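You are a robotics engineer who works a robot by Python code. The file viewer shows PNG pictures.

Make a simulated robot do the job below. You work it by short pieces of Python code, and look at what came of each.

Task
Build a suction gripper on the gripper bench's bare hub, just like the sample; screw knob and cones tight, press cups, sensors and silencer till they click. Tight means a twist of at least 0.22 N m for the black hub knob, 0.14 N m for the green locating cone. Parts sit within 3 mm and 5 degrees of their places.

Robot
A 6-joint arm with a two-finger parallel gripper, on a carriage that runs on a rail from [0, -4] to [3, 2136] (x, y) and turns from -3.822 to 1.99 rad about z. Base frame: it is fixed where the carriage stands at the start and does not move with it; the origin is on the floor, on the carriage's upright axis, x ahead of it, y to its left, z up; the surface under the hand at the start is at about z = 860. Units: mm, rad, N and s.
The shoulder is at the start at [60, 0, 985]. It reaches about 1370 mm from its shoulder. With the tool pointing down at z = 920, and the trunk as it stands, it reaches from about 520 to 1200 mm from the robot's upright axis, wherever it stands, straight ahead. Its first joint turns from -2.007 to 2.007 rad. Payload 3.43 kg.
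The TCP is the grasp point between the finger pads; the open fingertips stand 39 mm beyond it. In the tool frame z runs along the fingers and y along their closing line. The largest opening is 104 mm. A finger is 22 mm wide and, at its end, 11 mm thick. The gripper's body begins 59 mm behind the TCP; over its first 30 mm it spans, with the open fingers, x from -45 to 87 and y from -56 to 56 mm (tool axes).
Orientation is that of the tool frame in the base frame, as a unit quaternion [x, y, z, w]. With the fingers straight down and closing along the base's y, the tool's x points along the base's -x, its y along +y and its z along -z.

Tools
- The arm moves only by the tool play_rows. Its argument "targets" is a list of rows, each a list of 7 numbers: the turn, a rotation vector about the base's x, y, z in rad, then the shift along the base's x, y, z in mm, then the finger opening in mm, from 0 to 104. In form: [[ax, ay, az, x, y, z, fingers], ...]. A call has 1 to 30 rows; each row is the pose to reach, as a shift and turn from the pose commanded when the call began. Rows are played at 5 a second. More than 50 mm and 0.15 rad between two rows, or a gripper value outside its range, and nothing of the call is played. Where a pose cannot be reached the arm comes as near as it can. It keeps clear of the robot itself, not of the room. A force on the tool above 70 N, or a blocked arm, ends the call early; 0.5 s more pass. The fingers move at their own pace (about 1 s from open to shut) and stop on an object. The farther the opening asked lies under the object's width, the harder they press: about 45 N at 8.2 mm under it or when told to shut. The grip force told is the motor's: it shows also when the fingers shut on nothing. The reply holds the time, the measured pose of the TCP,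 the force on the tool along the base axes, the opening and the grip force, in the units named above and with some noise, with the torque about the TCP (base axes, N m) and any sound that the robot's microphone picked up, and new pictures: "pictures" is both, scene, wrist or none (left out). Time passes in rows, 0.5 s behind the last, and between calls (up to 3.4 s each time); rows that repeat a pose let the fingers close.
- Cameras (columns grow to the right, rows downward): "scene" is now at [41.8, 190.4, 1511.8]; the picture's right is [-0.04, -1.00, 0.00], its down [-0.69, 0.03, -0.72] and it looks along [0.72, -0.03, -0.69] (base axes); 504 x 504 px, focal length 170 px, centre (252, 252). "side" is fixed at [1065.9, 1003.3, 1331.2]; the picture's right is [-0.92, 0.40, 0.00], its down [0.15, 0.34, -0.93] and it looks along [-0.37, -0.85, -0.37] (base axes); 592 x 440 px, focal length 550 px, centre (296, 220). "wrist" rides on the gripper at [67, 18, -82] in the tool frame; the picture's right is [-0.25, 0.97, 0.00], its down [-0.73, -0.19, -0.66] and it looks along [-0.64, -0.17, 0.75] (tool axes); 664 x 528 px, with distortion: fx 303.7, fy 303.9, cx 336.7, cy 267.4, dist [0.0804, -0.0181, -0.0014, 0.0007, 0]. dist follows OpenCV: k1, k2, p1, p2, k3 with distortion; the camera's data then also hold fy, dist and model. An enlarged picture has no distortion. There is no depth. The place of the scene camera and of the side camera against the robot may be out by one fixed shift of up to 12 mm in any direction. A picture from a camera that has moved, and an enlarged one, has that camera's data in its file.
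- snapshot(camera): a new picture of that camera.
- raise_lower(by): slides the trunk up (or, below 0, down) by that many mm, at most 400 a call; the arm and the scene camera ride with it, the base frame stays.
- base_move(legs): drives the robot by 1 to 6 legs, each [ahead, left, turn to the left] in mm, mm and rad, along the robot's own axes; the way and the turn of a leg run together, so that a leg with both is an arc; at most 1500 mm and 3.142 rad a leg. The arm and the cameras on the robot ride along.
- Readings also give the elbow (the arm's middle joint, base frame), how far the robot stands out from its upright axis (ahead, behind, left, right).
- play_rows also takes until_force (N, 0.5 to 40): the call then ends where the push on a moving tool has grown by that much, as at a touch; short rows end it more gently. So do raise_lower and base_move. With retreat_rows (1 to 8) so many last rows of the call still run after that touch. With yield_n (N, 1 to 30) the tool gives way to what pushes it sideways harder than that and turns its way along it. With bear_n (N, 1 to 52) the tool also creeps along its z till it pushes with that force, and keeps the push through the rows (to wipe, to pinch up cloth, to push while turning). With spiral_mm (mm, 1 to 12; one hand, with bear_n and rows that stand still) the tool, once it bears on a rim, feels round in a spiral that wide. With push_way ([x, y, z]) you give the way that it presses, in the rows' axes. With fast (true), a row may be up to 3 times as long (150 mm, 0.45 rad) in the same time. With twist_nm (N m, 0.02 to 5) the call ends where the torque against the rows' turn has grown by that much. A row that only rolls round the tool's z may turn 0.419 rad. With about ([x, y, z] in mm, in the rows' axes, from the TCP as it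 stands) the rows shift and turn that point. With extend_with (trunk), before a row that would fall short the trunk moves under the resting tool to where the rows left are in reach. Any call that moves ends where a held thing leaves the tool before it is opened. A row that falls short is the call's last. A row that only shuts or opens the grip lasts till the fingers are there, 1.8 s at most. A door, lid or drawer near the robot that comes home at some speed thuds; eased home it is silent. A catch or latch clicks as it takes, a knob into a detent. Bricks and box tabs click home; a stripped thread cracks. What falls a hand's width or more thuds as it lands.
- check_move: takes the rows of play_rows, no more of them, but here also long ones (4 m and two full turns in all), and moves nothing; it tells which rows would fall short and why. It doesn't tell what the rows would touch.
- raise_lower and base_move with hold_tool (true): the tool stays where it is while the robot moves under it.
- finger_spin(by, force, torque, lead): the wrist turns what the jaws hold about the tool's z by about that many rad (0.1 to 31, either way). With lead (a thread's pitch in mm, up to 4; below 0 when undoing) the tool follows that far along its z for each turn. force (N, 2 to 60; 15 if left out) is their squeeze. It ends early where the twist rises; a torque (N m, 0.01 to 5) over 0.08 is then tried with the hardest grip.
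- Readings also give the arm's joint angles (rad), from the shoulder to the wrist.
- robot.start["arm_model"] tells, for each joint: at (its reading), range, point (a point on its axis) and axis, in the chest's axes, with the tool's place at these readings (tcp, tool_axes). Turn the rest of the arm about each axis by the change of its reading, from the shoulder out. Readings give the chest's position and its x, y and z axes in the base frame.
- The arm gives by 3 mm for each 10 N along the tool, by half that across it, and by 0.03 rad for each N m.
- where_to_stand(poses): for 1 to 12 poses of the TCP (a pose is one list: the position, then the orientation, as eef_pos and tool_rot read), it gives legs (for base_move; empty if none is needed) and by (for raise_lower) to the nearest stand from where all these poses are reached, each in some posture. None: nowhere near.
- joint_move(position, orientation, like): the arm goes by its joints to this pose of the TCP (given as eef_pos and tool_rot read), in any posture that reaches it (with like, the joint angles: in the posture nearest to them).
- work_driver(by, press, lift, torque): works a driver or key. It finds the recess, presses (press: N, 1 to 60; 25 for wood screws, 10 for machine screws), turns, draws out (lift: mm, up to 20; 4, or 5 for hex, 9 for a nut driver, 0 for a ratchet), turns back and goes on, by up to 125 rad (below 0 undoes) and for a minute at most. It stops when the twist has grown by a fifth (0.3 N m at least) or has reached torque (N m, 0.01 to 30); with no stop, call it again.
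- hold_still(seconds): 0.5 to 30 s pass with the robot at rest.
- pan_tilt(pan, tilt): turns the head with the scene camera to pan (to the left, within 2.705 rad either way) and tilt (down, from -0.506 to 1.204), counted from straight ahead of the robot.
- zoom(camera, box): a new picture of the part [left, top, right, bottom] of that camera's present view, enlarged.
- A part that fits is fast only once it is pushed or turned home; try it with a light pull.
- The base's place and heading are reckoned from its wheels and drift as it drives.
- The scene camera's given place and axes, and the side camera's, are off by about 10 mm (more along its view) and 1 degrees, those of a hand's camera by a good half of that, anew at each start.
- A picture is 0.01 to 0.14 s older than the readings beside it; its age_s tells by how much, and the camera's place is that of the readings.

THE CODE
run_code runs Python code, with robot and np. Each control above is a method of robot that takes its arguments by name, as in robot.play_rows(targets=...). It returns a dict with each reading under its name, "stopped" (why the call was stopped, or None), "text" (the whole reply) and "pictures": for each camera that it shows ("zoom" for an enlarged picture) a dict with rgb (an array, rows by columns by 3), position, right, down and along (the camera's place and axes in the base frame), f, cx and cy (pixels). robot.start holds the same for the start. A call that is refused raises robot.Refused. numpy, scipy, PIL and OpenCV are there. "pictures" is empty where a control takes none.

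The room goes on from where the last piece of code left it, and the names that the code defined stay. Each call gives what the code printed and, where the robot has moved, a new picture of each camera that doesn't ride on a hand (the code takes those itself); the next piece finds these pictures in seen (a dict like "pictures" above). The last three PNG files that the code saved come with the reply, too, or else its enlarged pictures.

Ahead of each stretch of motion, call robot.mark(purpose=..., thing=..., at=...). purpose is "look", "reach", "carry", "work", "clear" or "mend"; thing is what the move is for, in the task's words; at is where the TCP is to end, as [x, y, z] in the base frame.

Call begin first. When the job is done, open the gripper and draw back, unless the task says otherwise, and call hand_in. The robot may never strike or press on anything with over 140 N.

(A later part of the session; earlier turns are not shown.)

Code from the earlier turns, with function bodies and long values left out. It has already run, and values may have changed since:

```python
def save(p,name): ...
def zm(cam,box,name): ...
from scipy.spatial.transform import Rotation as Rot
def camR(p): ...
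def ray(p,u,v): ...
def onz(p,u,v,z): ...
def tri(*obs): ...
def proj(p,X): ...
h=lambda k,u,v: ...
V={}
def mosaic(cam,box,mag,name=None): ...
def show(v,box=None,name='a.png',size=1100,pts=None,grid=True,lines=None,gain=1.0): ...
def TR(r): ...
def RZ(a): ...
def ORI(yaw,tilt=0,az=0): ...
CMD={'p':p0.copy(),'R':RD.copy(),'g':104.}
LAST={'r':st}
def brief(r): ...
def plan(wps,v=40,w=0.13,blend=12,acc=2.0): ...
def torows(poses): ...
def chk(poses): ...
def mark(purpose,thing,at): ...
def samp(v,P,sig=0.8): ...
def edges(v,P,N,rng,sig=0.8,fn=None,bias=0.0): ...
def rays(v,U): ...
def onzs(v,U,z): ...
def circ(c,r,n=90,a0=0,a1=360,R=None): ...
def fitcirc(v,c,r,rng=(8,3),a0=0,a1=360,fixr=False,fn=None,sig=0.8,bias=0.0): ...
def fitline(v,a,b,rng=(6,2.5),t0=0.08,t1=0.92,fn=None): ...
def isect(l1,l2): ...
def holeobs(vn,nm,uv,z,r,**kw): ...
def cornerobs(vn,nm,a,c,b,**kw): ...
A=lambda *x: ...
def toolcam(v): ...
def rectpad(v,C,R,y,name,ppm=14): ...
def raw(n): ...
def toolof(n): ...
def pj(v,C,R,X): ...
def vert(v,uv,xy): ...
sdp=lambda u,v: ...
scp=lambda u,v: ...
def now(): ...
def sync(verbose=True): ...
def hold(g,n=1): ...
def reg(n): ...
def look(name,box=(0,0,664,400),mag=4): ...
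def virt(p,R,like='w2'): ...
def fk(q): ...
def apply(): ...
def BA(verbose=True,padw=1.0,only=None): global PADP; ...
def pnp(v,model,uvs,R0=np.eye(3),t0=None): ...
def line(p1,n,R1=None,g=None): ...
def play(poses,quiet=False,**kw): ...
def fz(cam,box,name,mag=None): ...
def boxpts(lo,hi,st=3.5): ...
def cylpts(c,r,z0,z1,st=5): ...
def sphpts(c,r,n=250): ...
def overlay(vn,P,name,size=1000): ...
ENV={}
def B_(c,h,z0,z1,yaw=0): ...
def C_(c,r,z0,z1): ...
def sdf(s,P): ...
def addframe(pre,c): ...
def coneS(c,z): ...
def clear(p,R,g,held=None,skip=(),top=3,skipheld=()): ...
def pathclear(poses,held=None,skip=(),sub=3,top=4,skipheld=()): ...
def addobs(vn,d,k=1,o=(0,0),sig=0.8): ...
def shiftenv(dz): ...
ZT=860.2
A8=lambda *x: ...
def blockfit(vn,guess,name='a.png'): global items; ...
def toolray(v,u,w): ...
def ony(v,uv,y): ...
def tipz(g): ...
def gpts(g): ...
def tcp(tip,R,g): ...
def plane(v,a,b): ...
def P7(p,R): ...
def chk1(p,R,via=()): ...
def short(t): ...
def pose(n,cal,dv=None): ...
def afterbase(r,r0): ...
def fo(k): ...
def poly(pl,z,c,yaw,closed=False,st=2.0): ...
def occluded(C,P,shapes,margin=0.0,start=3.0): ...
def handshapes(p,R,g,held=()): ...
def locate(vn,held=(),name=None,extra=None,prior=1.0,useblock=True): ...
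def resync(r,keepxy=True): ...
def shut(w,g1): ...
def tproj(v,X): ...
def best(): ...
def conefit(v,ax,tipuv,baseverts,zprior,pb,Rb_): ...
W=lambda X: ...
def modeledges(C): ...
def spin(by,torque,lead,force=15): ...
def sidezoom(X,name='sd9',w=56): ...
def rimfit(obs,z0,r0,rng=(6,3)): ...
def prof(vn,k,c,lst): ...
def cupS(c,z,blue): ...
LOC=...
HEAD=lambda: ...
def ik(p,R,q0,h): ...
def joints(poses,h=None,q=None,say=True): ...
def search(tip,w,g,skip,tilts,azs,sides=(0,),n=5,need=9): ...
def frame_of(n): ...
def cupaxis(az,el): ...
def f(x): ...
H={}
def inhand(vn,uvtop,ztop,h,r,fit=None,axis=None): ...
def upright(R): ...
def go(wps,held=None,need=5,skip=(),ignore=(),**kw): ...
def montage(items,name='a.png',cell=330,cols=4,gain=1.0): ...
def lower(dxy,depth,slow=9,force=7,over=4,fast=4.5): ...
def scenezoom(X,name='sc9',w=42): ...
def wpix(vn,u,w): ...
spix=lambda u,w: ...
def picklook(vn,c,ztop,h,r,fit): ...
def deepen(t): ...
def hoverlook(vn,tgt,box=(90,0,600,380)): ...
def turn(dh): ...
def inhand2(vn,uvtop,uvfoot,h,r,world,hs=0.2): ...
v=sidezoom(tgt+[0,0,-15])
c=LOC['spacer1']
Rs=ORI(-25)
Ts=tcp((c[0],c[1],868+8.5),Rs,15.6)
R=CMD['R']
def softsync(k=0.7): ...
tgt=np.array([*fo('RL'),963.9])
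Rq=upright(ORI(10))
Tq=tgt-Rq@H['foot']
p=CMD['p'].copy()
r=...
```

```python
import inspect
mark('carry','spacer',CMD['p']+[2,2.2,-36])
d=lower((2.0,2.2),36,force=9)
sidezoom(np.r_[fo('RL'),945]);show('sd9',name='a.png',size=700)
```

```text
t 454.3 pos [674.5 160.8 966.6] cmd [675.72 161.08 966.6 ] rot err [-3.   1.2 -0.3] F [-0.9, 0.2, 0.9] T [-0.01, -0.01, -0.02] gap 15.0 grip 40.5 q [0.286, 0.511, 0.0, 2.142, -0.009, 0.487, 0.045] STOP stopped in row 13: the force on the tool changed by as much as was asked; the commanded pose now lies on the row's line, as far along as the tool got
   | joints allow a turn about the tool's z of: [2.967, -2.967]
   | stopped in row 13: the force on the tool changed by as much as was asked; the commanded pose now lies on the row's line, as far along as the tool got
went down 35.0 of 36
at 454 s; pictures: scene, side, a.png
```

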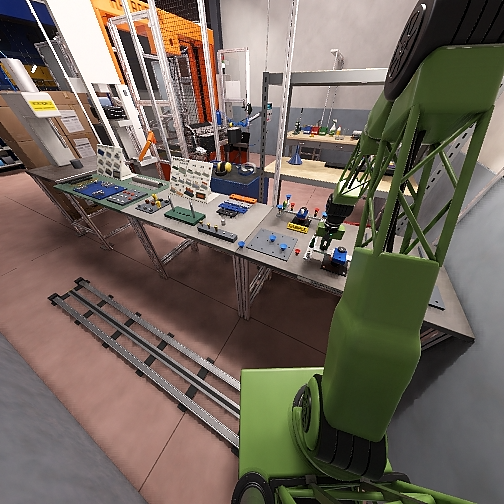

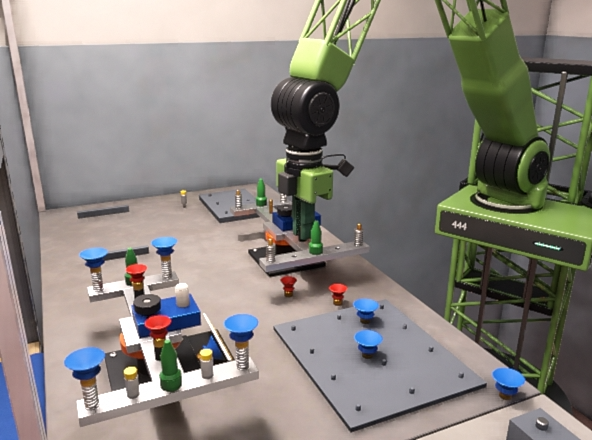

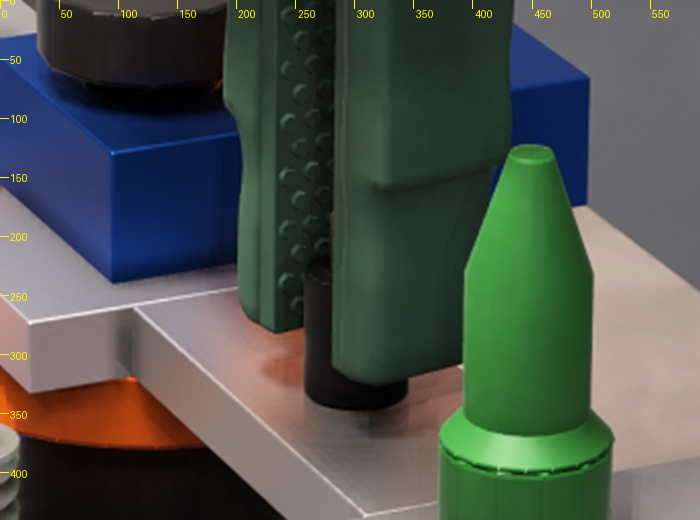

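```python
ENV['spcRL']=[C_(fo('RL'),8,934,954)]
c=np.array(LOC['red2'])
search(c+[0,0,18],30,44,('red2',),[0,10,15,20,25],range(-180,180,15),n=6)
print(LAST['r']['joint angles'],HEAD())
print(robot.start['arm_model'])
```

```text
[(13.0, 0, 75, 0, 'fing', 'tray'), (12.8, 0, 90, 0, 'cam', 'coneL'), (8.4, 0, -75, 0, 'box', 'coneL'), (8.3, 0, -120, 0, 'fing', 'tray'), (7.1, 0, -90, 0, 'box', 'coneL'), (6.0, 0, 150, 0, 'fing', 'frame')]
   [(13.3, 10, -90, 0, 'fing', 'table'), (12.6, 10, -75, 0, 'fing', 'tray'), (12.6, 10, -105, 0, 'fing', 'tray'), (9.6, 10, 90, 0, 'body', 'coneL'), (7.6, 10, 120, 0, 'fing', 'frame'), (7.0, 10, -60, 0, 'fing', 'tray')]
   [(12.4, 15, -75, 0, 'fing', 'table'), (12.4, 15, -90, 0, 'fing', 'table'), (12.4, 15, -105, 0, 'fing', 'table'), (6.6, 15, -60, 0, 'fing', 'tray'), (6.6, 15, -120, 0, 'fing', 'tray'), (4.6, 15, -15, 0, 'fing', 'tray')]
   [(11.6, 20, -75, 0, 'fing', 'table'), (11.6, 20, -90, 0, 'fing', 'table'), (11.6, 20, -105, 0, 'fing', 'table'), (6.4, 20, -60, 0, 'fing', 'tray'), (6.4, 20, -120, 0, 'fing', 'tray'), (3.8, 20, 0, 0, 'fing', 'tray')]
   [(10.8, 25, -75, 0, 'fing', 'table'), (10.8, 25, -90, 0, 'fing', 'table'), (10.8, 25, -105, 0, 'fing', 'table'), (6.4, 25, -60, 0, 'fing', 'tray'), (6.4, 25, -120, 0, 'fing', 'tray'), (3.0, 25, -15, 0, 'fing', 'tray')]
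[0.286, 0.511, 0.0, 2.142, -0.009, 0.487, 0.045] 0.49553978539555565
{'at': [-0.10647, 0.72676, 0.0, 1.28631, 0.0, 1.12853, 0.10647], 'range': [[-1.95477, 1.95477], [-0.31416, 2.70526], [0.0, 0.0], [0.03491, 2.56563], [-2.86234, 2.86234], [-2.00713, 2.00713], [-3.00197, 3.00197]], 'point': [[60.0, 0.0, -100.0], [60.0, 0.0, 0.0], [196.8, 14.6, 154.7], [550.3, 52.4, 484.8], [702.4, 68.7, 463.8], [983.5, 98.7, 329.9], [983.5, 98.7, 259.9]], 'axis': [[0.0, 0.0, -1.0], [-0.1063, 0.9943, 0.0], [0.0, 0.0, 0.0], [-0.1063, 0.9943, 0.0], [0.8986, 0.096, -0.428], [-0.1063, 0.9943, 0.0], [0.0, 0.0, -1.0]], 'slides': [False, False, False, False, False, False, False], 'tcp': [983.5, 98.7, 115.4], 'tool_axes': [[-1.0, 0.0, 0.0], [0.0, 1.0, 0.0], [0.0, 0.0, -1.0]]}
at 454 s; pictures: none, as the robot has not moved
```

```python
H.pop('carry',None)
c=np.array(LOC['red2']);R=ORI(80);T=tcp(c+[0,0,17],R,30);print(T)
mark('clear','spacer',CMD['p']+[0,0,60]);play(hold(25))
p0=CMD['p'].copy()
mark('reach','red cup',T)
r=go([(p0+[0,0,35],None,25,25),(p0+[0,5,68],ORI(25),30),(np.r_[T[:2]+[2,-25],1040],ORI(70),44),(np.r_[T[:2],1005],R,44),(T+[0,0,30],R,44),(T,R,44,15)],ignore=('spcRL','stemRL','frame','red2'))
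if r: picklook('w31',c,890.2,30,15,15)
```

```text
[663.1 276.2 901.4]
t 454.8 pos [674.5 160.7 966.6] cmd [675.72 161.08 966.6 ] rot err [-3.   1.2 -0.3] F [-1.1, 0.2, 0.5] T [0.02, 0.02, -0.01] gap 24.4 grip 0.0 q [0.286, 0.511, 0.0, 2.142, -0.009, 0.487, 0.045]  
   | mean force: [0.23, -0.35, -0.32]
   | joints allow a turn about the tool's z of: [2.967, -2.967]
[(2.4, 'fing', 'spcRL', 0), (6.6, 'fing', 'stemRL', 1), (7.0, 'fing', 'red2', 14), (11.6, 'fing', 'frame', 0), (14.2, 'fing', 'table', 15), (14.7, 'fing', 'tray', 15), (16.1, 'fing', 'coneL', 0)]
J1 0.110..0.286 J4max 2.14 J5 -0.01..0.00 J6 0.40..0.65 J7 -1.01..0.04 | step J5 0.01 J7 0.13 | end [ 0.11  0.62  0.    2.13  0.    0.4  -1.01]
t 458.3 pos [663.3 275.3 899.7] cmd [663.1 276.2 901.4] rot err [0.2 2.8 0.4] F [-0.4, 0.6, -0.5] T [-0.05, -0.01, -0.01] gap 43.7 grip 0.1 q [0.112, 0.618, 0.0, 2.124, 0.002, 0.401, -1.014]  
   | joints allow a turn about the tool's z of: [4.014, -1.92]
w31 tool [664.16 273.94 901.22] -cmd [ 1.06 -2.26 -0.18] rot mrad [-0.77  1.21  1.38]
rim r 14.81 mad 0.37
top in tool [-0.67  0.75 10.57] foot [-0.69  0.72 40.57] axis [ 0.  0. -1.]
at 458 s; pictures: scene, side, a.png
```

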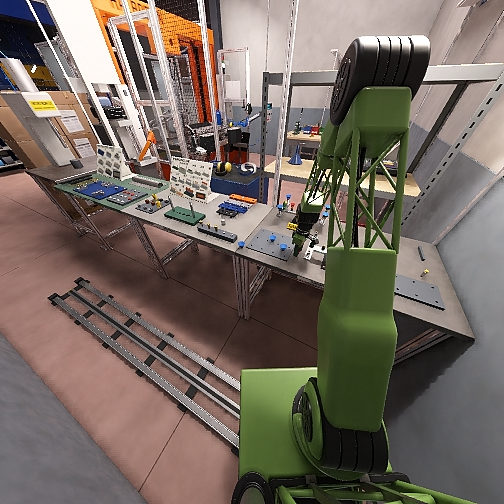

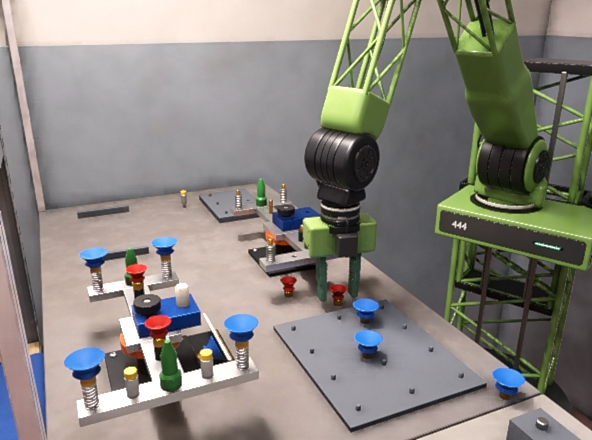

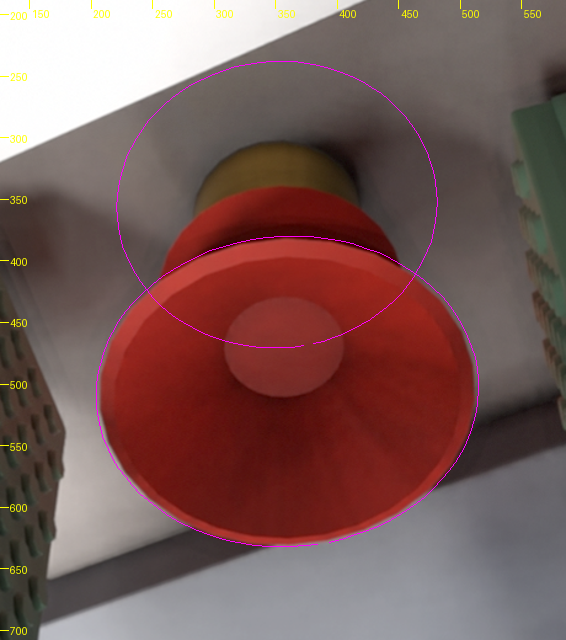

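```python
r=shut(30,22)
H['rf']=8
picklook('w32',c,890.2,30,15,15)
```

```text
t 459.9 pos [663.2 275.3 900.1] cmd [663.1 276.2 901.4] rot err [0.2 2.8 0.4] F [-0.4, -0.5, -0.2] T [-0.01, 0.03, 0.02] gap 29.3 grip 27.0 q [0.112, 0.616, 0.0, 2.126, 0.002, 0.401, -1.014]  
   | mean force: [-0.05, -0.06, 0.12]
   | joints allow a turn about the tool's z of: [4.014, -1.92]
w32 tool [664.   273.86 901.45] -cmd [ 0.9  -2.34  0.05] rot mrad [-0.5   0.51  1.59]
rim r 14.99 mad 0.87
top in tool [-1.79 -0.09 10.78] foot [-1.8  -0.12 40.78] axis [ 0.  0. -1.]
at 460 s; pictures: scene, side, a.png
```

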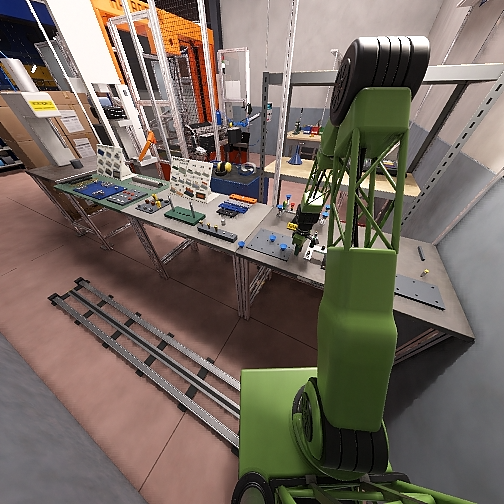

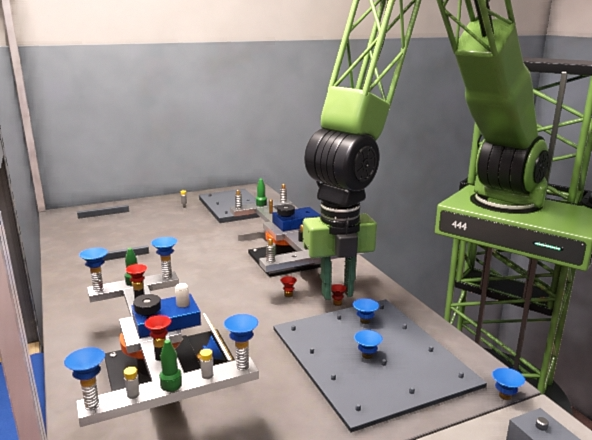

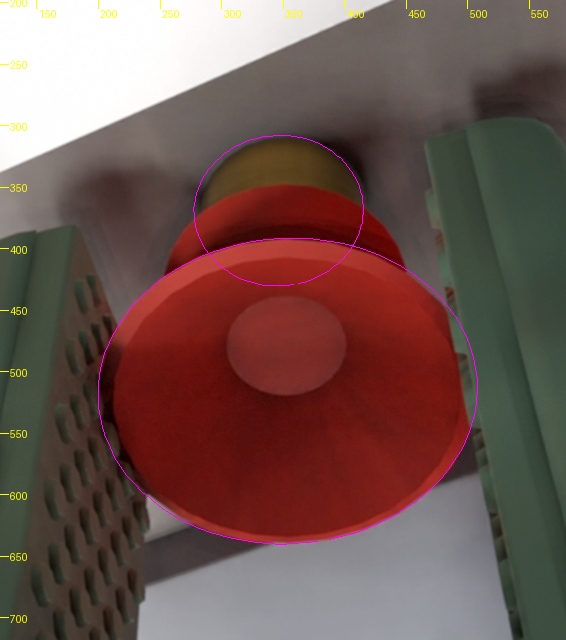

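```python
deepen(0.6);ENV.pop('red2')
tgt=np.r_[fo('RL'),963.9];R=upright(CMD['R']);T=tgt+[0,0,5]-R@H['foot'];p0=CMD['p'].copy()
mark('carry','red cup',T)
r=go([(p0+[0,0,60],None,None,30),(p0+[0,0,125],None,None),(np.r_[T[0]-5,235,1052],R,None),(T+[0,12,38],R,None),(T+[0,0,20],R,None,20),(T,R,None,12)],held=H['pts'],need=4,ignore=('table',))
if r: e=hoverlook('w33',tgt)
```

```text
[(2.1, 'held', 'table', 0), (11.6, 'held', 'stemRL', 10), (12.7, 'held', 'tray', 0), (13.5, 'held', 'coneL', 5), (16.5, 'held', 'spcRL', 10), (19.9, 'fing', 'tray', 0), (20.8, 'fing', 'table', 0)]
J1 0.110..0.292 J4max 2.13 J5 -0.00..0.00 J6 0.40..0.67 J7 -1.19..-1.01 | step J5 0.00 J7 0.06 | end [ 0.29  0.46  0.    2.11  0.    0.58 -1.19]
t 462.5 pos [ 676.4  155.7 1008.4] cmd [ 675.72  156.92 1010.17] rot err [0.3 1.7 0.4] F [0.0, 0.4, -0.6] T [0.01, 0.04, 0.03] gap 29.3 grip 26.9 q [0.295, 0.456, 0.0, 2.107, 0.002, 0.581, -1.197]  
   | joints allow a turn about the tool's z of: [4.189, -1.745]
w33 tool [ 676.34  154.24 1009.51] -cmd [ 0.62 -2.68 -0.65] rot mrad [-0.84 -0.15  2.02]
w33 located: n 176 good 168 dv [-0.4   0.3   0.33 -0.24 -0.21  0.25] +- [0.13 0.11 0.22] mad 0.43 true-cmd [ 0.22 -2.37 -0.32]
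foot err [ 0.23 -2.42  4.68]
wrist px per mm x,y,z: u [-8.9  4.   0.2] v [3.7 7.8 4.9]
side px per mm x,y,z: u [-7.9  3.6  0.1] v [ 1.3  2.9 -8.1]
scene px per mm x,y,z: u [ 1.3 -7.6  2.2] v [-4.2 -2.2 -5.6]
at 462 s; pictures: scene, side, a.png
```

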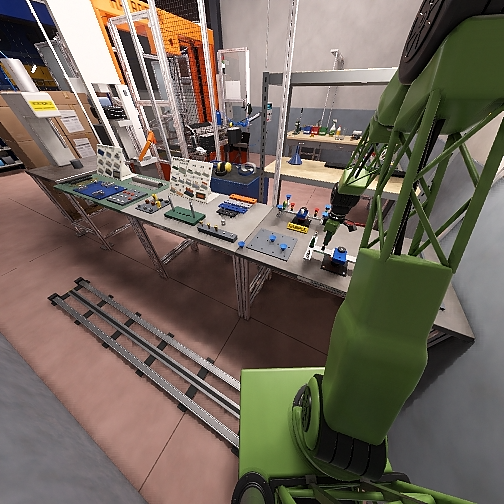

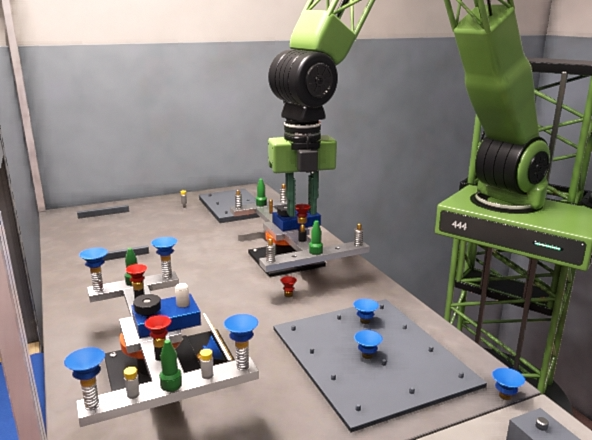

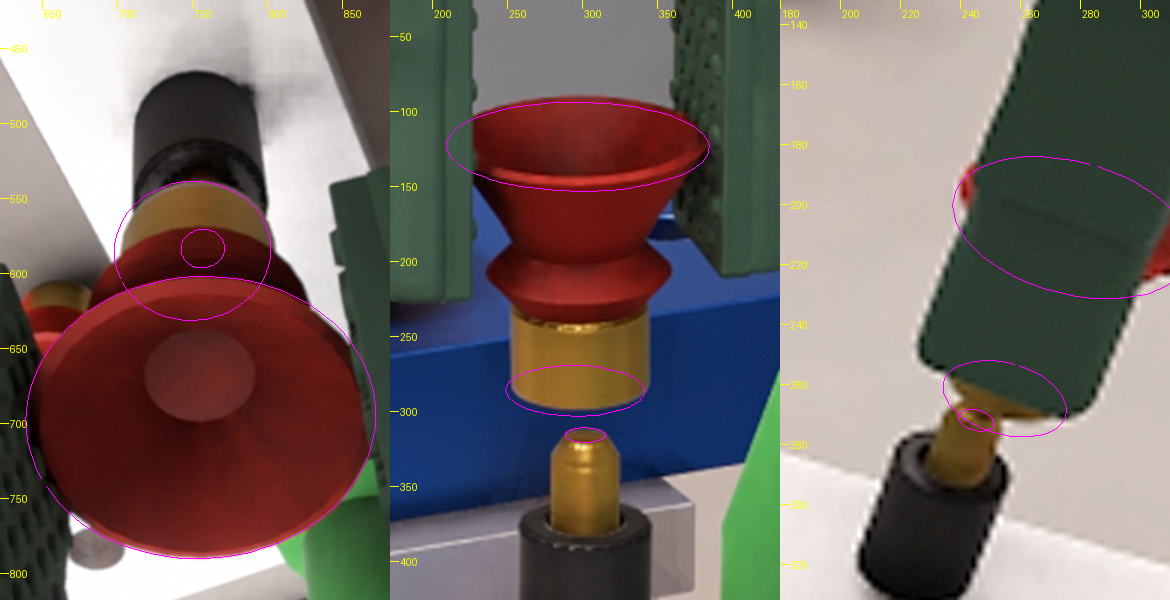

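```python
mark('work','red cup',CMD['p']+[0.25,2.1,-15.3])
d=lower((0.25,2.1),15.3,force=8,over=3)
print(LAST['r']['text'])
sidezoom(np.r_[fo('RL'),965]);show('sd9',name='a.png',size=700)
```

```text
t 464.6 pos [675.4 158.4 994.7] cmd [675.97 159.02 994.7 ] rot err [ 3.7 -8.5 -2.4] F [0.6, 0.7, 0.9] T [0.03, -0.01, -0.02] gap 29.3 grip 27.3 q [0.29, 0.473, 0.0, 2.122, 0.0, 0.539, -1.19] STOP stopped in row 7: the force on the tool changed by as much as was asked; the commanded pose now lies on the row's line, as far along as the tool got
   | joints allow a turn about the tool's z of: [4.189, -1.745]
   | heard: snap
   | stopped in row 7: the force on the tool changed by as much as was asked; the commanded pose now lies on the row's line, as far along as the tool got
went down 15.5 of 15.3
time_s: 464.6
eef_pos: [675.4, 158.4, 994.7]
tool_rot: [-0.642, 0.767, -0.001, 0.004]
contact_force: [0.6, 0.7, 0.9]
torque: [0.03, -0.01, -0.02]
finger_gap: 29.3
grasp_force: 27.3
joint angles: [0.29, 0.473, 0.0, 2.122, 0.0, 0.539, -1.19]
elbow: [397.2, 99.4, 1577.0]
joints allow a turn about the tool's z of: [4.189, -1.745]
trunk travel left (down, up): [-600.0, 390.0]
robot x, y, heading: [-1.5, -1.1, 0.496]
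stands out: [1246.0, 267.0, 2144.0, 270.0]
chest position: [0.2, 0.3, 985.0]
chest axes: [[0.8797, 0.4755, 0.0], [-0.4755, 0.8797, 0.0], [0.0, 0.0, 1.0]]
head pan, tilt: [-0.042, 0.763]
heard: snap
stopped in row 7: the force on the tool changed by as much as was asked; the commanded pose now lies on the row's line, as far along as the tool got
at 465 s; pictures: scene, side, a.png
```

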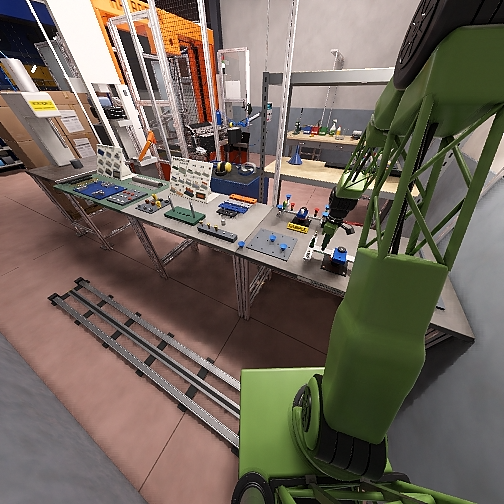

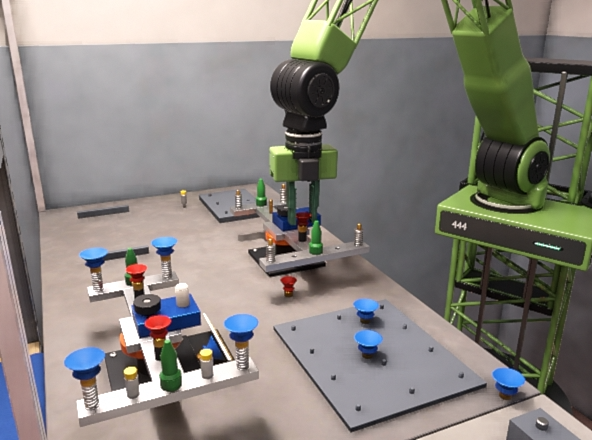

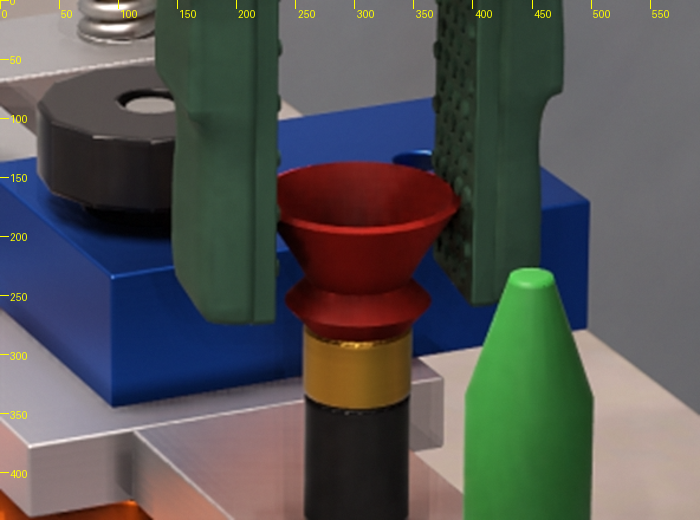

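```python
def pullcheck(thing,d=2.0):
    mark('work',thing,CMD['p']+[0,0,d]);p=CMD['p']+[0,0,d]
    return play([(p,CMD['R'],CMD['g'])]*3)
r=pullcheck('red cup')
sidezoom(np.r_[fo('RL'),965]);show('sd9',name='a.png',size=600)
```

```text
t 465.2 pos [675.4 158.4 994.7] cmd [675.97 159.02 996.7 ] rot err [-0.4 -6.7 -2.4] F [4.3, 1.3, -5.2] T [0.04, -0.22, 0.03] gap 29.3 grip 26.4 q [0.29, 0.473, 0.0, 2.121, -0.003, 0.543, -1.185]  
   | mean force: [3.02, 1.88, -5.62]
   | joints allow a turn about the tool's z of: [4.189, -1.745]
at 465 s; pictures: scene, side, a.png
```

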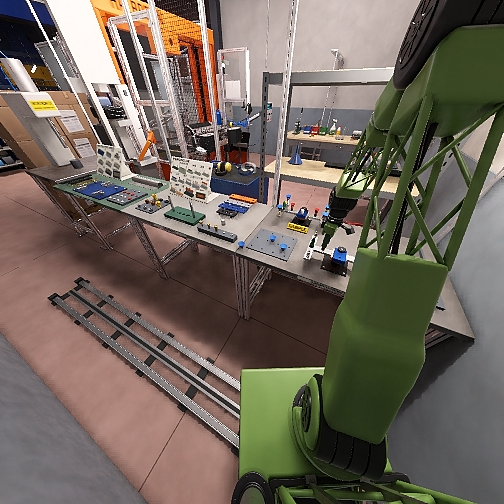

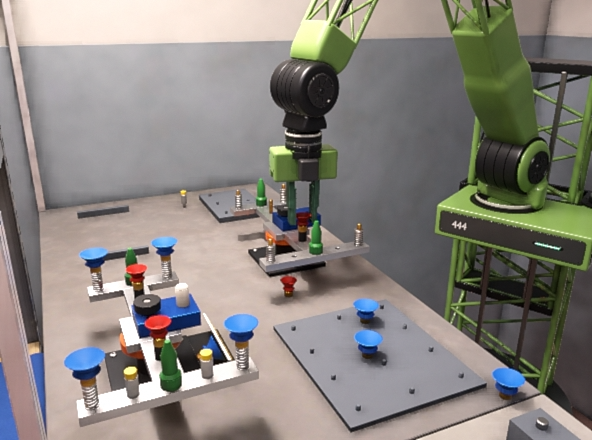

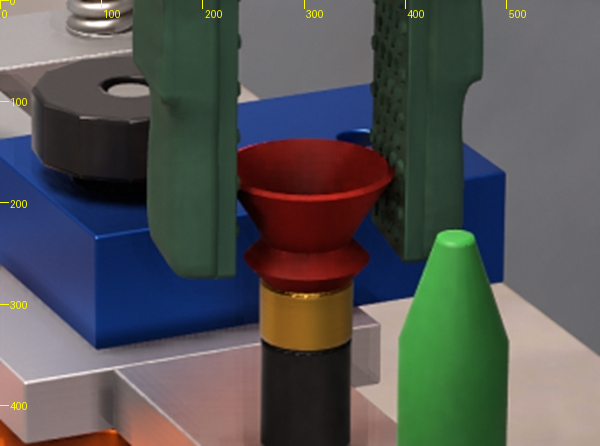

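```python
ENV['cupRL']=cupS(fo('RL'),954,False)
c=np.array(LOC['blue3'])
a=scenezoom(c+[0,0,20],'sc9',42);b=sidezoom(c+[0,0,20],'sd9',70)
oa=fitcirc(a,c+[0,0,30],20,rng=(12,5,3));ob=fitcirc(b,c+[0,0,30],20,rng=(12,5,3))
print(oa['c'],oa['r'],oa['mad'],ob['c'],ob['r'],ob['mad'])
print(tri((a,*oa['uv']),(b,*ob['uv'])))
show('sc9',name='a.png',size=600,lines=[proj(a,circ(oa['c'],oa['r'])),proj(a,circ(np.r_[oa['c'][:2],ZT],8))])
show('sd9',name='b.png',size=600,lines=[proj(b,circ(ob['c'],ob['r'])),proj(b,circ(np.r_[ob['c'][:2],ZT],8))])
fz('scene',[170,190,340,290],'sc8');show('sc8',name='c.png',size=1000)
```

```text
[578.26 576.68 890.2 ] 19.85575302600118 0.17832282579851802 [576.69 576.63 890.2 ] 19.904625649660254 0.19668838158578872
(array([577.45, 576.7 , 890.69]), array([0.44, 0.44]))
at 465 s; pictures: a.png, b.png, c.png
```

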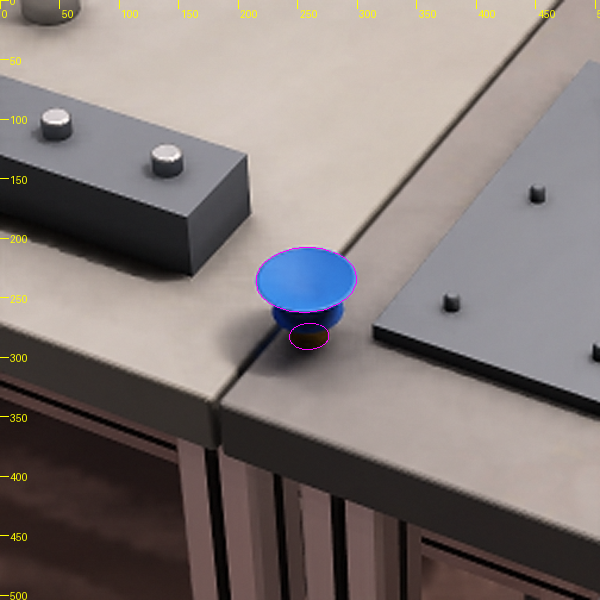

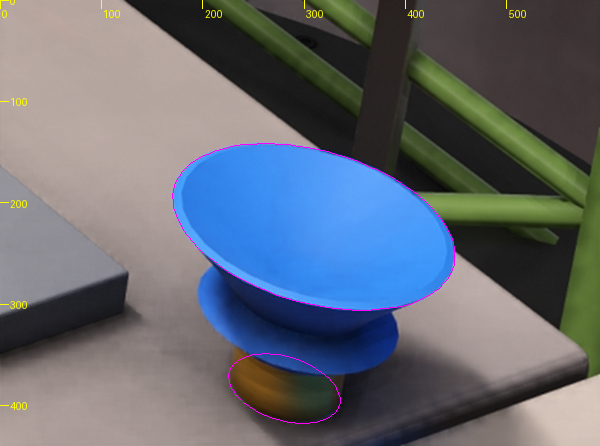

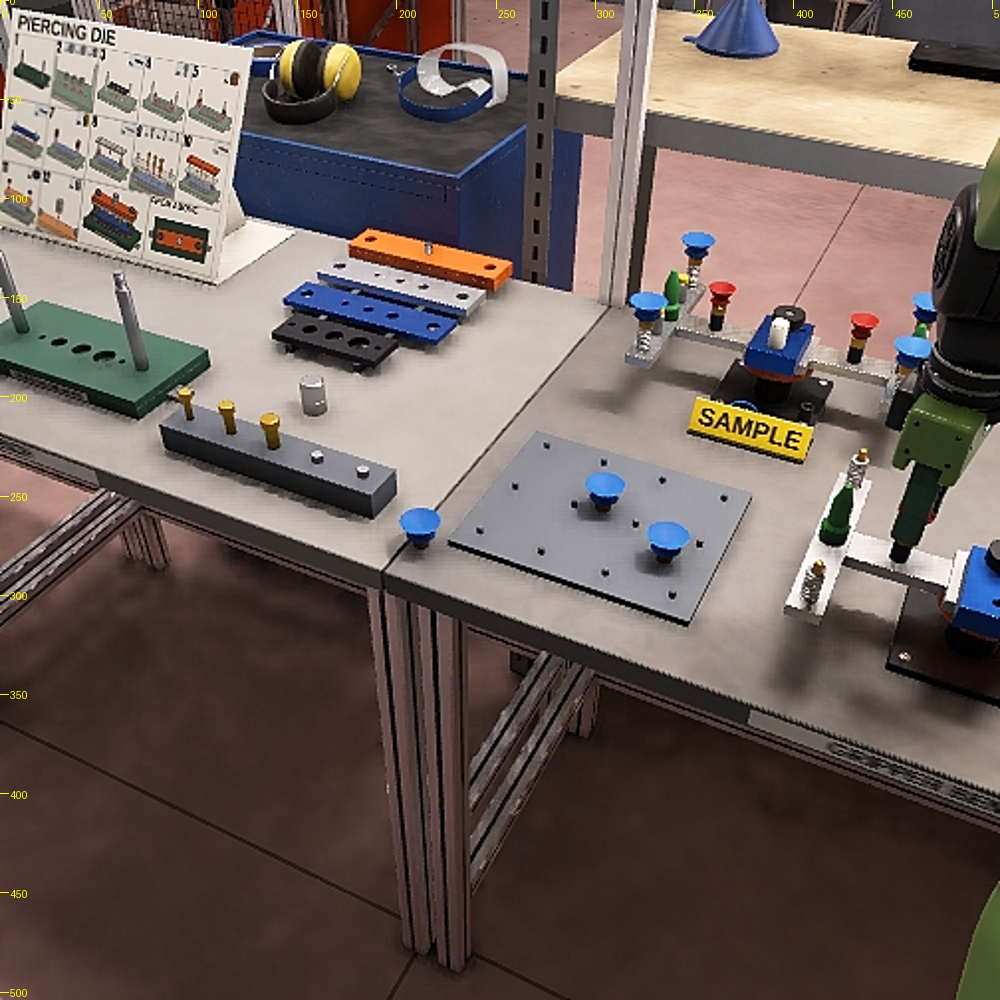

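```python
LOC['blue3']=(577.4,576.7,860.2);c=np.array(LOC['blue3']);ENV['blue3']=cupS(c,860.2,True);ENV['nbar']=[B_((598,735),(22,108),860,895)]
R=ORI(45);T=tcp(c+[0,0,17],R,40);print(T)
mark('clear','red cup',CMD['p']+[0,0,40]);play(hold(44))
p0=CMD['p'].copy()
mark('reach','blue cup',T)
r=go([(p0+[0,0,42],None,44,25),(p0+[-15,110,48],ORI(70),50),(np.r_[T[:2]+[8,-50],985],R,56),(T+[0,0,42],R,56),(T,R,56,18)],ignore=('blue3',))
if r: picklook('w34',c,890.2,30,20,20)
```

```text
[577.4 576.7 903.4]
t 466.4 pos [675.4 158.5 994.7] cmd [675.97 159.02 996.7 ] rot err [ -2.2 -10.8  -2.4] F [0.0, 0.3, -0.4] T [0.01, 0.03, 0.02] gap 43.7 grip 0.1 q [0.29, 0.473, 0.0, 2.121, -0.005, 0.541, -1.183]  
   | mean force: [0.08, 0.39, -0.37]
   | joints allow a turn about the tool's z of: [4.189, -1.745]
[(6.0, 'fing', 'tray', 16), (6.7, 'fing', 'cupRL', 0), (8.0, 'fing', 'blue3', 15), (13.8, 'fing', 'table', 16), (19.3, 'fing', 'stemRL', 0), (22.1, 'fing', 'spcRL', 0), (23.6, 'fing', 'nbar', 14)]
J1 -0.312..0.290 J4max 2.12 J5 -0.01..0.00 J6 0.54..0.66 J7 -1.19..0.02 | step J5 0.01 J7 0.12 | end [-0.31  0.7   0.    1.89  0.    0.55  0.02]
t 470.2 pos [576.5 574.9 902.1] cmd [577.4 576.7 903.4] rot err [ 1.5 -3.7  5. ] F [0.4, -0.4, -0.7] T [-0.02, 0.01, -0.02] gap 55.9 grip 0.0 q [-0.312, 0.695, 0.0, 1.899, -0.003, 0.543, 0.021]  
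   | joints allow a turn about the tool's z of: [2.967, -2.967]
w34 tool [576.48 576.62 901.9 ] -cmd [-0.92 -0.08 -1.5 ] rot mrad [ 0.34 -4.78  6.95]
rim r 20.28 mad 1.9
top in tool [-0.7  -0.01 12.27] foot [-0.63  0.03 42.27] axis [-0. -0. -1.]
at 470 s; pictures: scene, side, a.png
```

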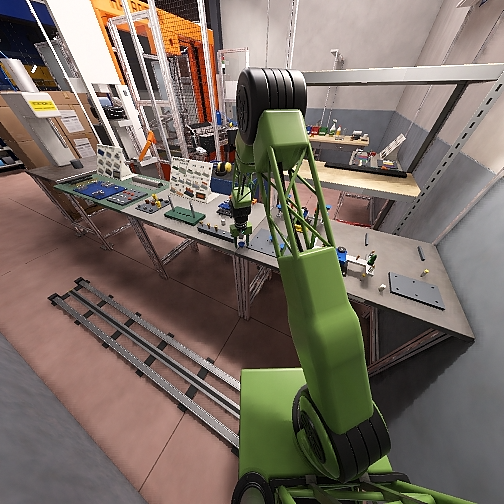

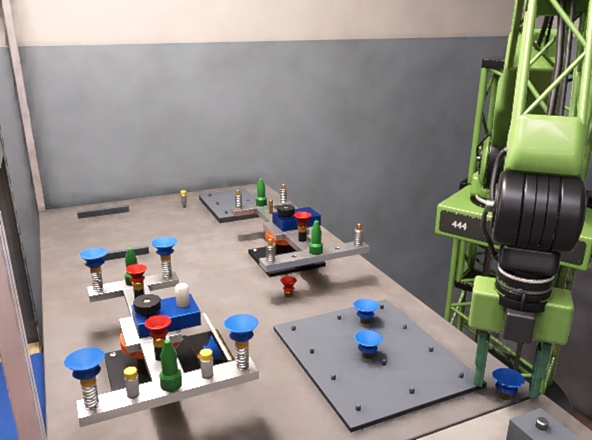

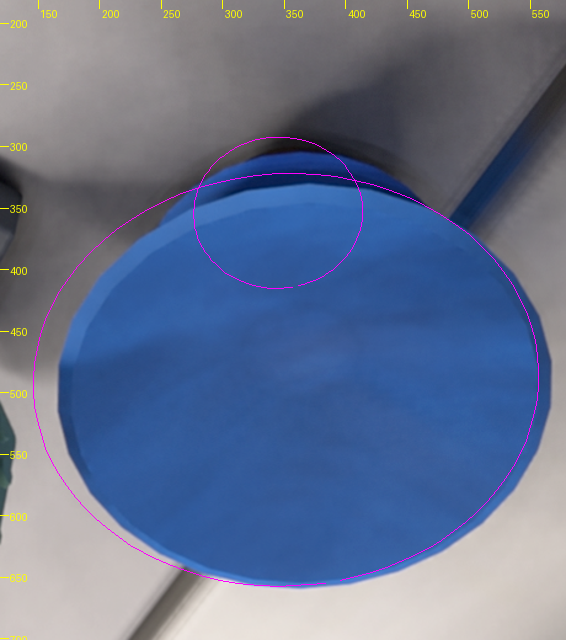

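```python
def picklook(vn,c,ztop,h,r,fit,take=True):
    if take: look(vn,(255,110,421,380),4)
    v=V[vn];pb,Rb=best()
    X=(np.array([c[0],c[1],ztop])-pb)@Rb;X[1]=0
    uv=fitcirc(v,onzs(v,tproj(v,X)[0],ztop)[0],fit,rng=(24,12,6),fixr=True)['uv']
    inhand(vn,uv,ztop,h,r,fit=fit);F=frame_of(H['ax']);u=tproj(v,H['foot']+H['ax']*h*.6)[0]
    show(vn,[u[0]-250,u[1]-260,u[0]+250,u[1]+260],name='a.png',size=640,lines=[tproj(v,circ(H['foot'],H.get('rf',r),R=F)),tproj(v,circ(H['top'],r,R=F))],gain=1.4)
picklook('w34',c,890.2,30,20,20,take=False)
def shut2(w,g1):
    dy=H['top'][1];print('shift',dy);assert abs(dy)<4
    p=CMD['p']+CMD['R'][:,1]*dy;R=CMD['R']
    return play([(p,R,w+8),(p,R,w+3),(p,R,w-3),(p,R,g1)])
r=shut2(40,32)
picklook('w35',c,890.2,30,20,20)
```

```text
rim r 19.55 mad 0.33
top in tool [-1.63  1.26 12.27] foot [-1.56  1.31 42.27] axis [-0. -0. -1.]
shift 1.2637012900444144
t 471.5 pos [575.6 576.8 902.5] cmd [576.51 577.59 903.4 ] rot err [ 1.5 -3.7 -4. ] F [0.5, -0.7, -0.6] T [-0.03, 0.0, 0.01] gap 38.8 grip 27.7 q [-0.314, 0.695, 0.0, 1.899, -0.003, 0.545, 0.031]  
   | mean force: [-0.14, -0.2, -0.07]
   | joints allow a turn about the tool's z of: [2.967, -2.967]
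w35 tool [576.47 577.05 901.83] -cmd [-0.04 -0.55 -1.57] rot mrad [ 2.6  -5.57 -2.38]
rim r 19.63 mad 0.4
top in tool [-1.33 -0.07 12.38] foot [-1.24 -0.04 42.38] axis [-0. -0. -1.]
at 472 s; pictures: scene, side, a.png
```

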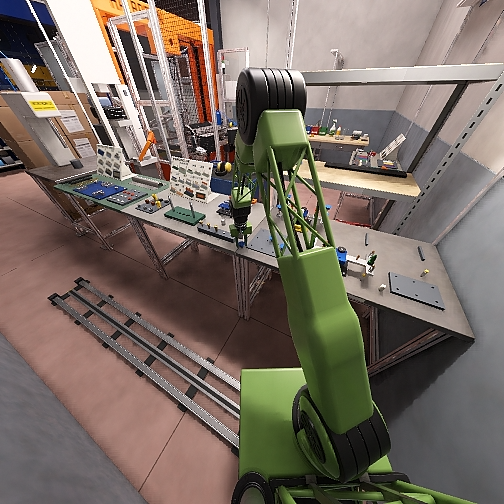

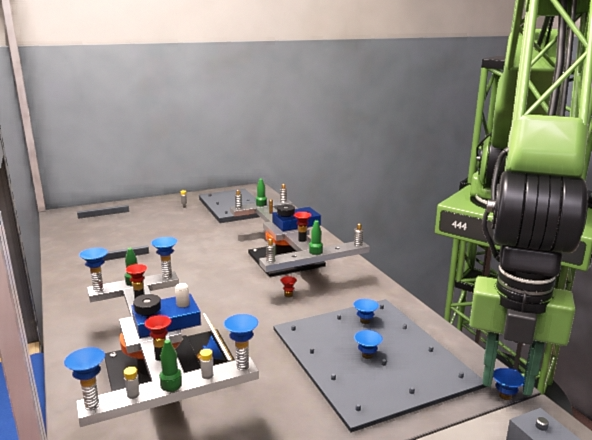

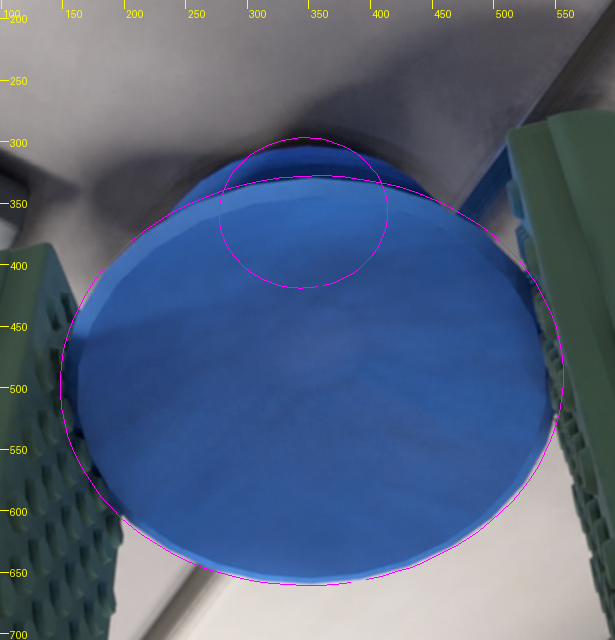

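```python
deepen(1.2);ENV.pop('blue3')
tgt=np.r_[fo('B'),974.1];R=upright(ORI(10));T=tgt+[0,0,5]-R@H['foot'];p0=CMD['p'].copy()
mark('carry','blue cup',T)
r=go([(p0+[0,-3,45],None,None,28),(np.r_[T[0]-5,400,1020],ORI(28),None),(T+[0,35,22],R,None),(T+[0,0,12],R,None,20),(T,R,None,12)],held=H['pts'],need=4,ignore=('table',))
if r: e=hoverlook('w36',tgt)
```

```text
[(1.6, 'held', 'table', 0), (5.9, 'held', 'tray', 0), (12.6, 'fing', 'tray', 0), (16.7, 'held', 'stemB', 14), (19.3, 'held', 'sprB', 14), (20.4, 'fing', 'table', 0), (25.1, 'fing', 'nbar', 0)]
J1 -0.314..0.159 J4max 2.24 J5 -0.00..0.00 J6 0.53..0.62 J7 0.02..0.21 | step J5 0.00 J7 0.03 | end [ 0.16  0.37  0.    2.24 -0.    0.53  0.16]
t 474.8 pos [ 590.7  213.8 1022.6] cmd [ 589.66  215.92 1022.44] rot err [-2.6 -5.   1.7] F [-0.4, -1.3, -0.5] T [0.01, -0.01, -0.01] gap 38.8 grip 27.5 q [0.161, 0.374, 0.0, 2.238, -0.009, 0.525, 0.164]  
   | joints allow a turn about the tool's z of: [2.793, -3.142]
w36 tool [ 590.59  214.24 1023.87] -cmd [ 0.94 -1.68  1.43] rot mrad [-2.18 -4.66  5.42]
w36 located: n 199 good 188 dv [-0.37 -0.12 -0.61  0.01  0.01  0.25] +- [0.18 0.21 0.27] mad 0.24 true-cmd [ 0.56 -1.8   0.81]
foot err [ 0.76 -1.88  5.82]
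wrist px per mm x,y,z: u [0.6 9.7 0.2] v [ 8.5 -0.7  4.9]
side px per mm x,y,z: u [-7.7  4.5  0.4] v [ 1.3  2.9 -8.3]
scene px per mm x,y,z: u [ 1.8 -7.8  1.8] v [-4.6 -2.4 -5.7]
at 475 s; pictures: scene, side, a.png
```

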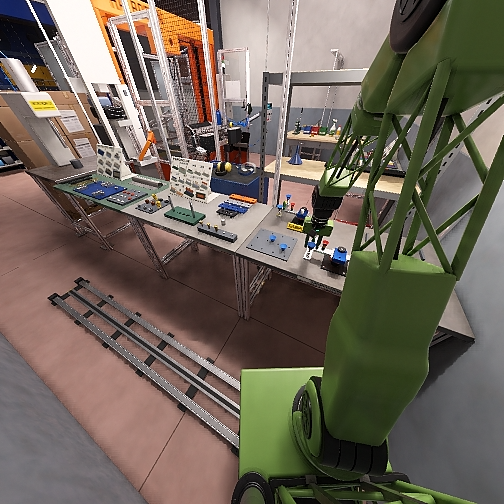

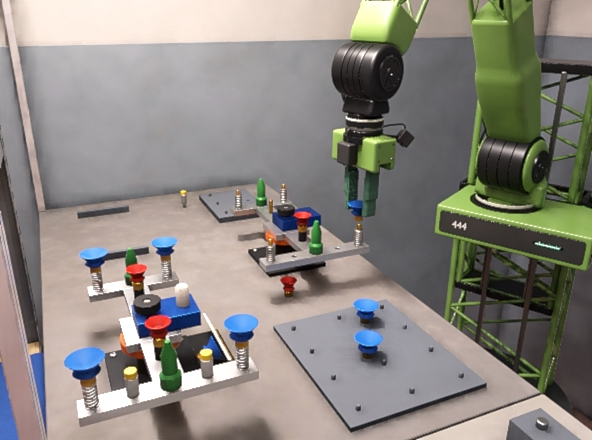

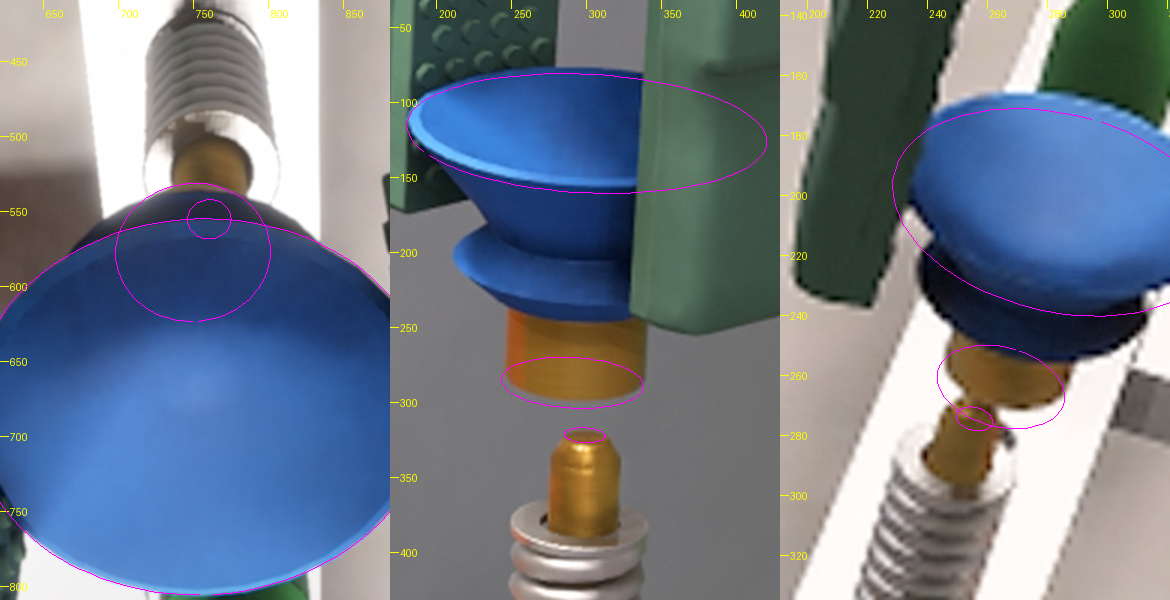

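```python
mark('work','blue cup',CMD['p']+[-0.2,1.9,-16.5])
d=lower((-0.2,1.9),16.5,force=12,over=5)
sidezoom(np.r_[fo('B'),975]);show('sd9',name='a.png',size=600)
```

```text
t 477.1 pos [ 588.4  216.3 1006.2] cmd [ 589.46  217.82 1006.2 ] rot err [-0.8 -2.8  5.7] F [4.0, -4.4, 0.8] T [-0.01, -0.03, 0.04] gap 38.8 grip 27.4 q [0.155, 0.394, 0.0, 2.253, -0.01, 0.487, 0.169] STOP stopped in row 9: the force on the tool changed by as much as was asked; the commanded pose now lies on the row's line, as far along as the tool got
   | joints allow a turn about the tool's z of: [2.793, -3.142]
   | heard: snap
   | stopped in row 9: the force on the tool changed by as much as was asked; the commanded pose now lies on the row's line, as far along as the tool got
went down 16.2 of 16.5
at 477 s; pictures: scene, side, a.png
```

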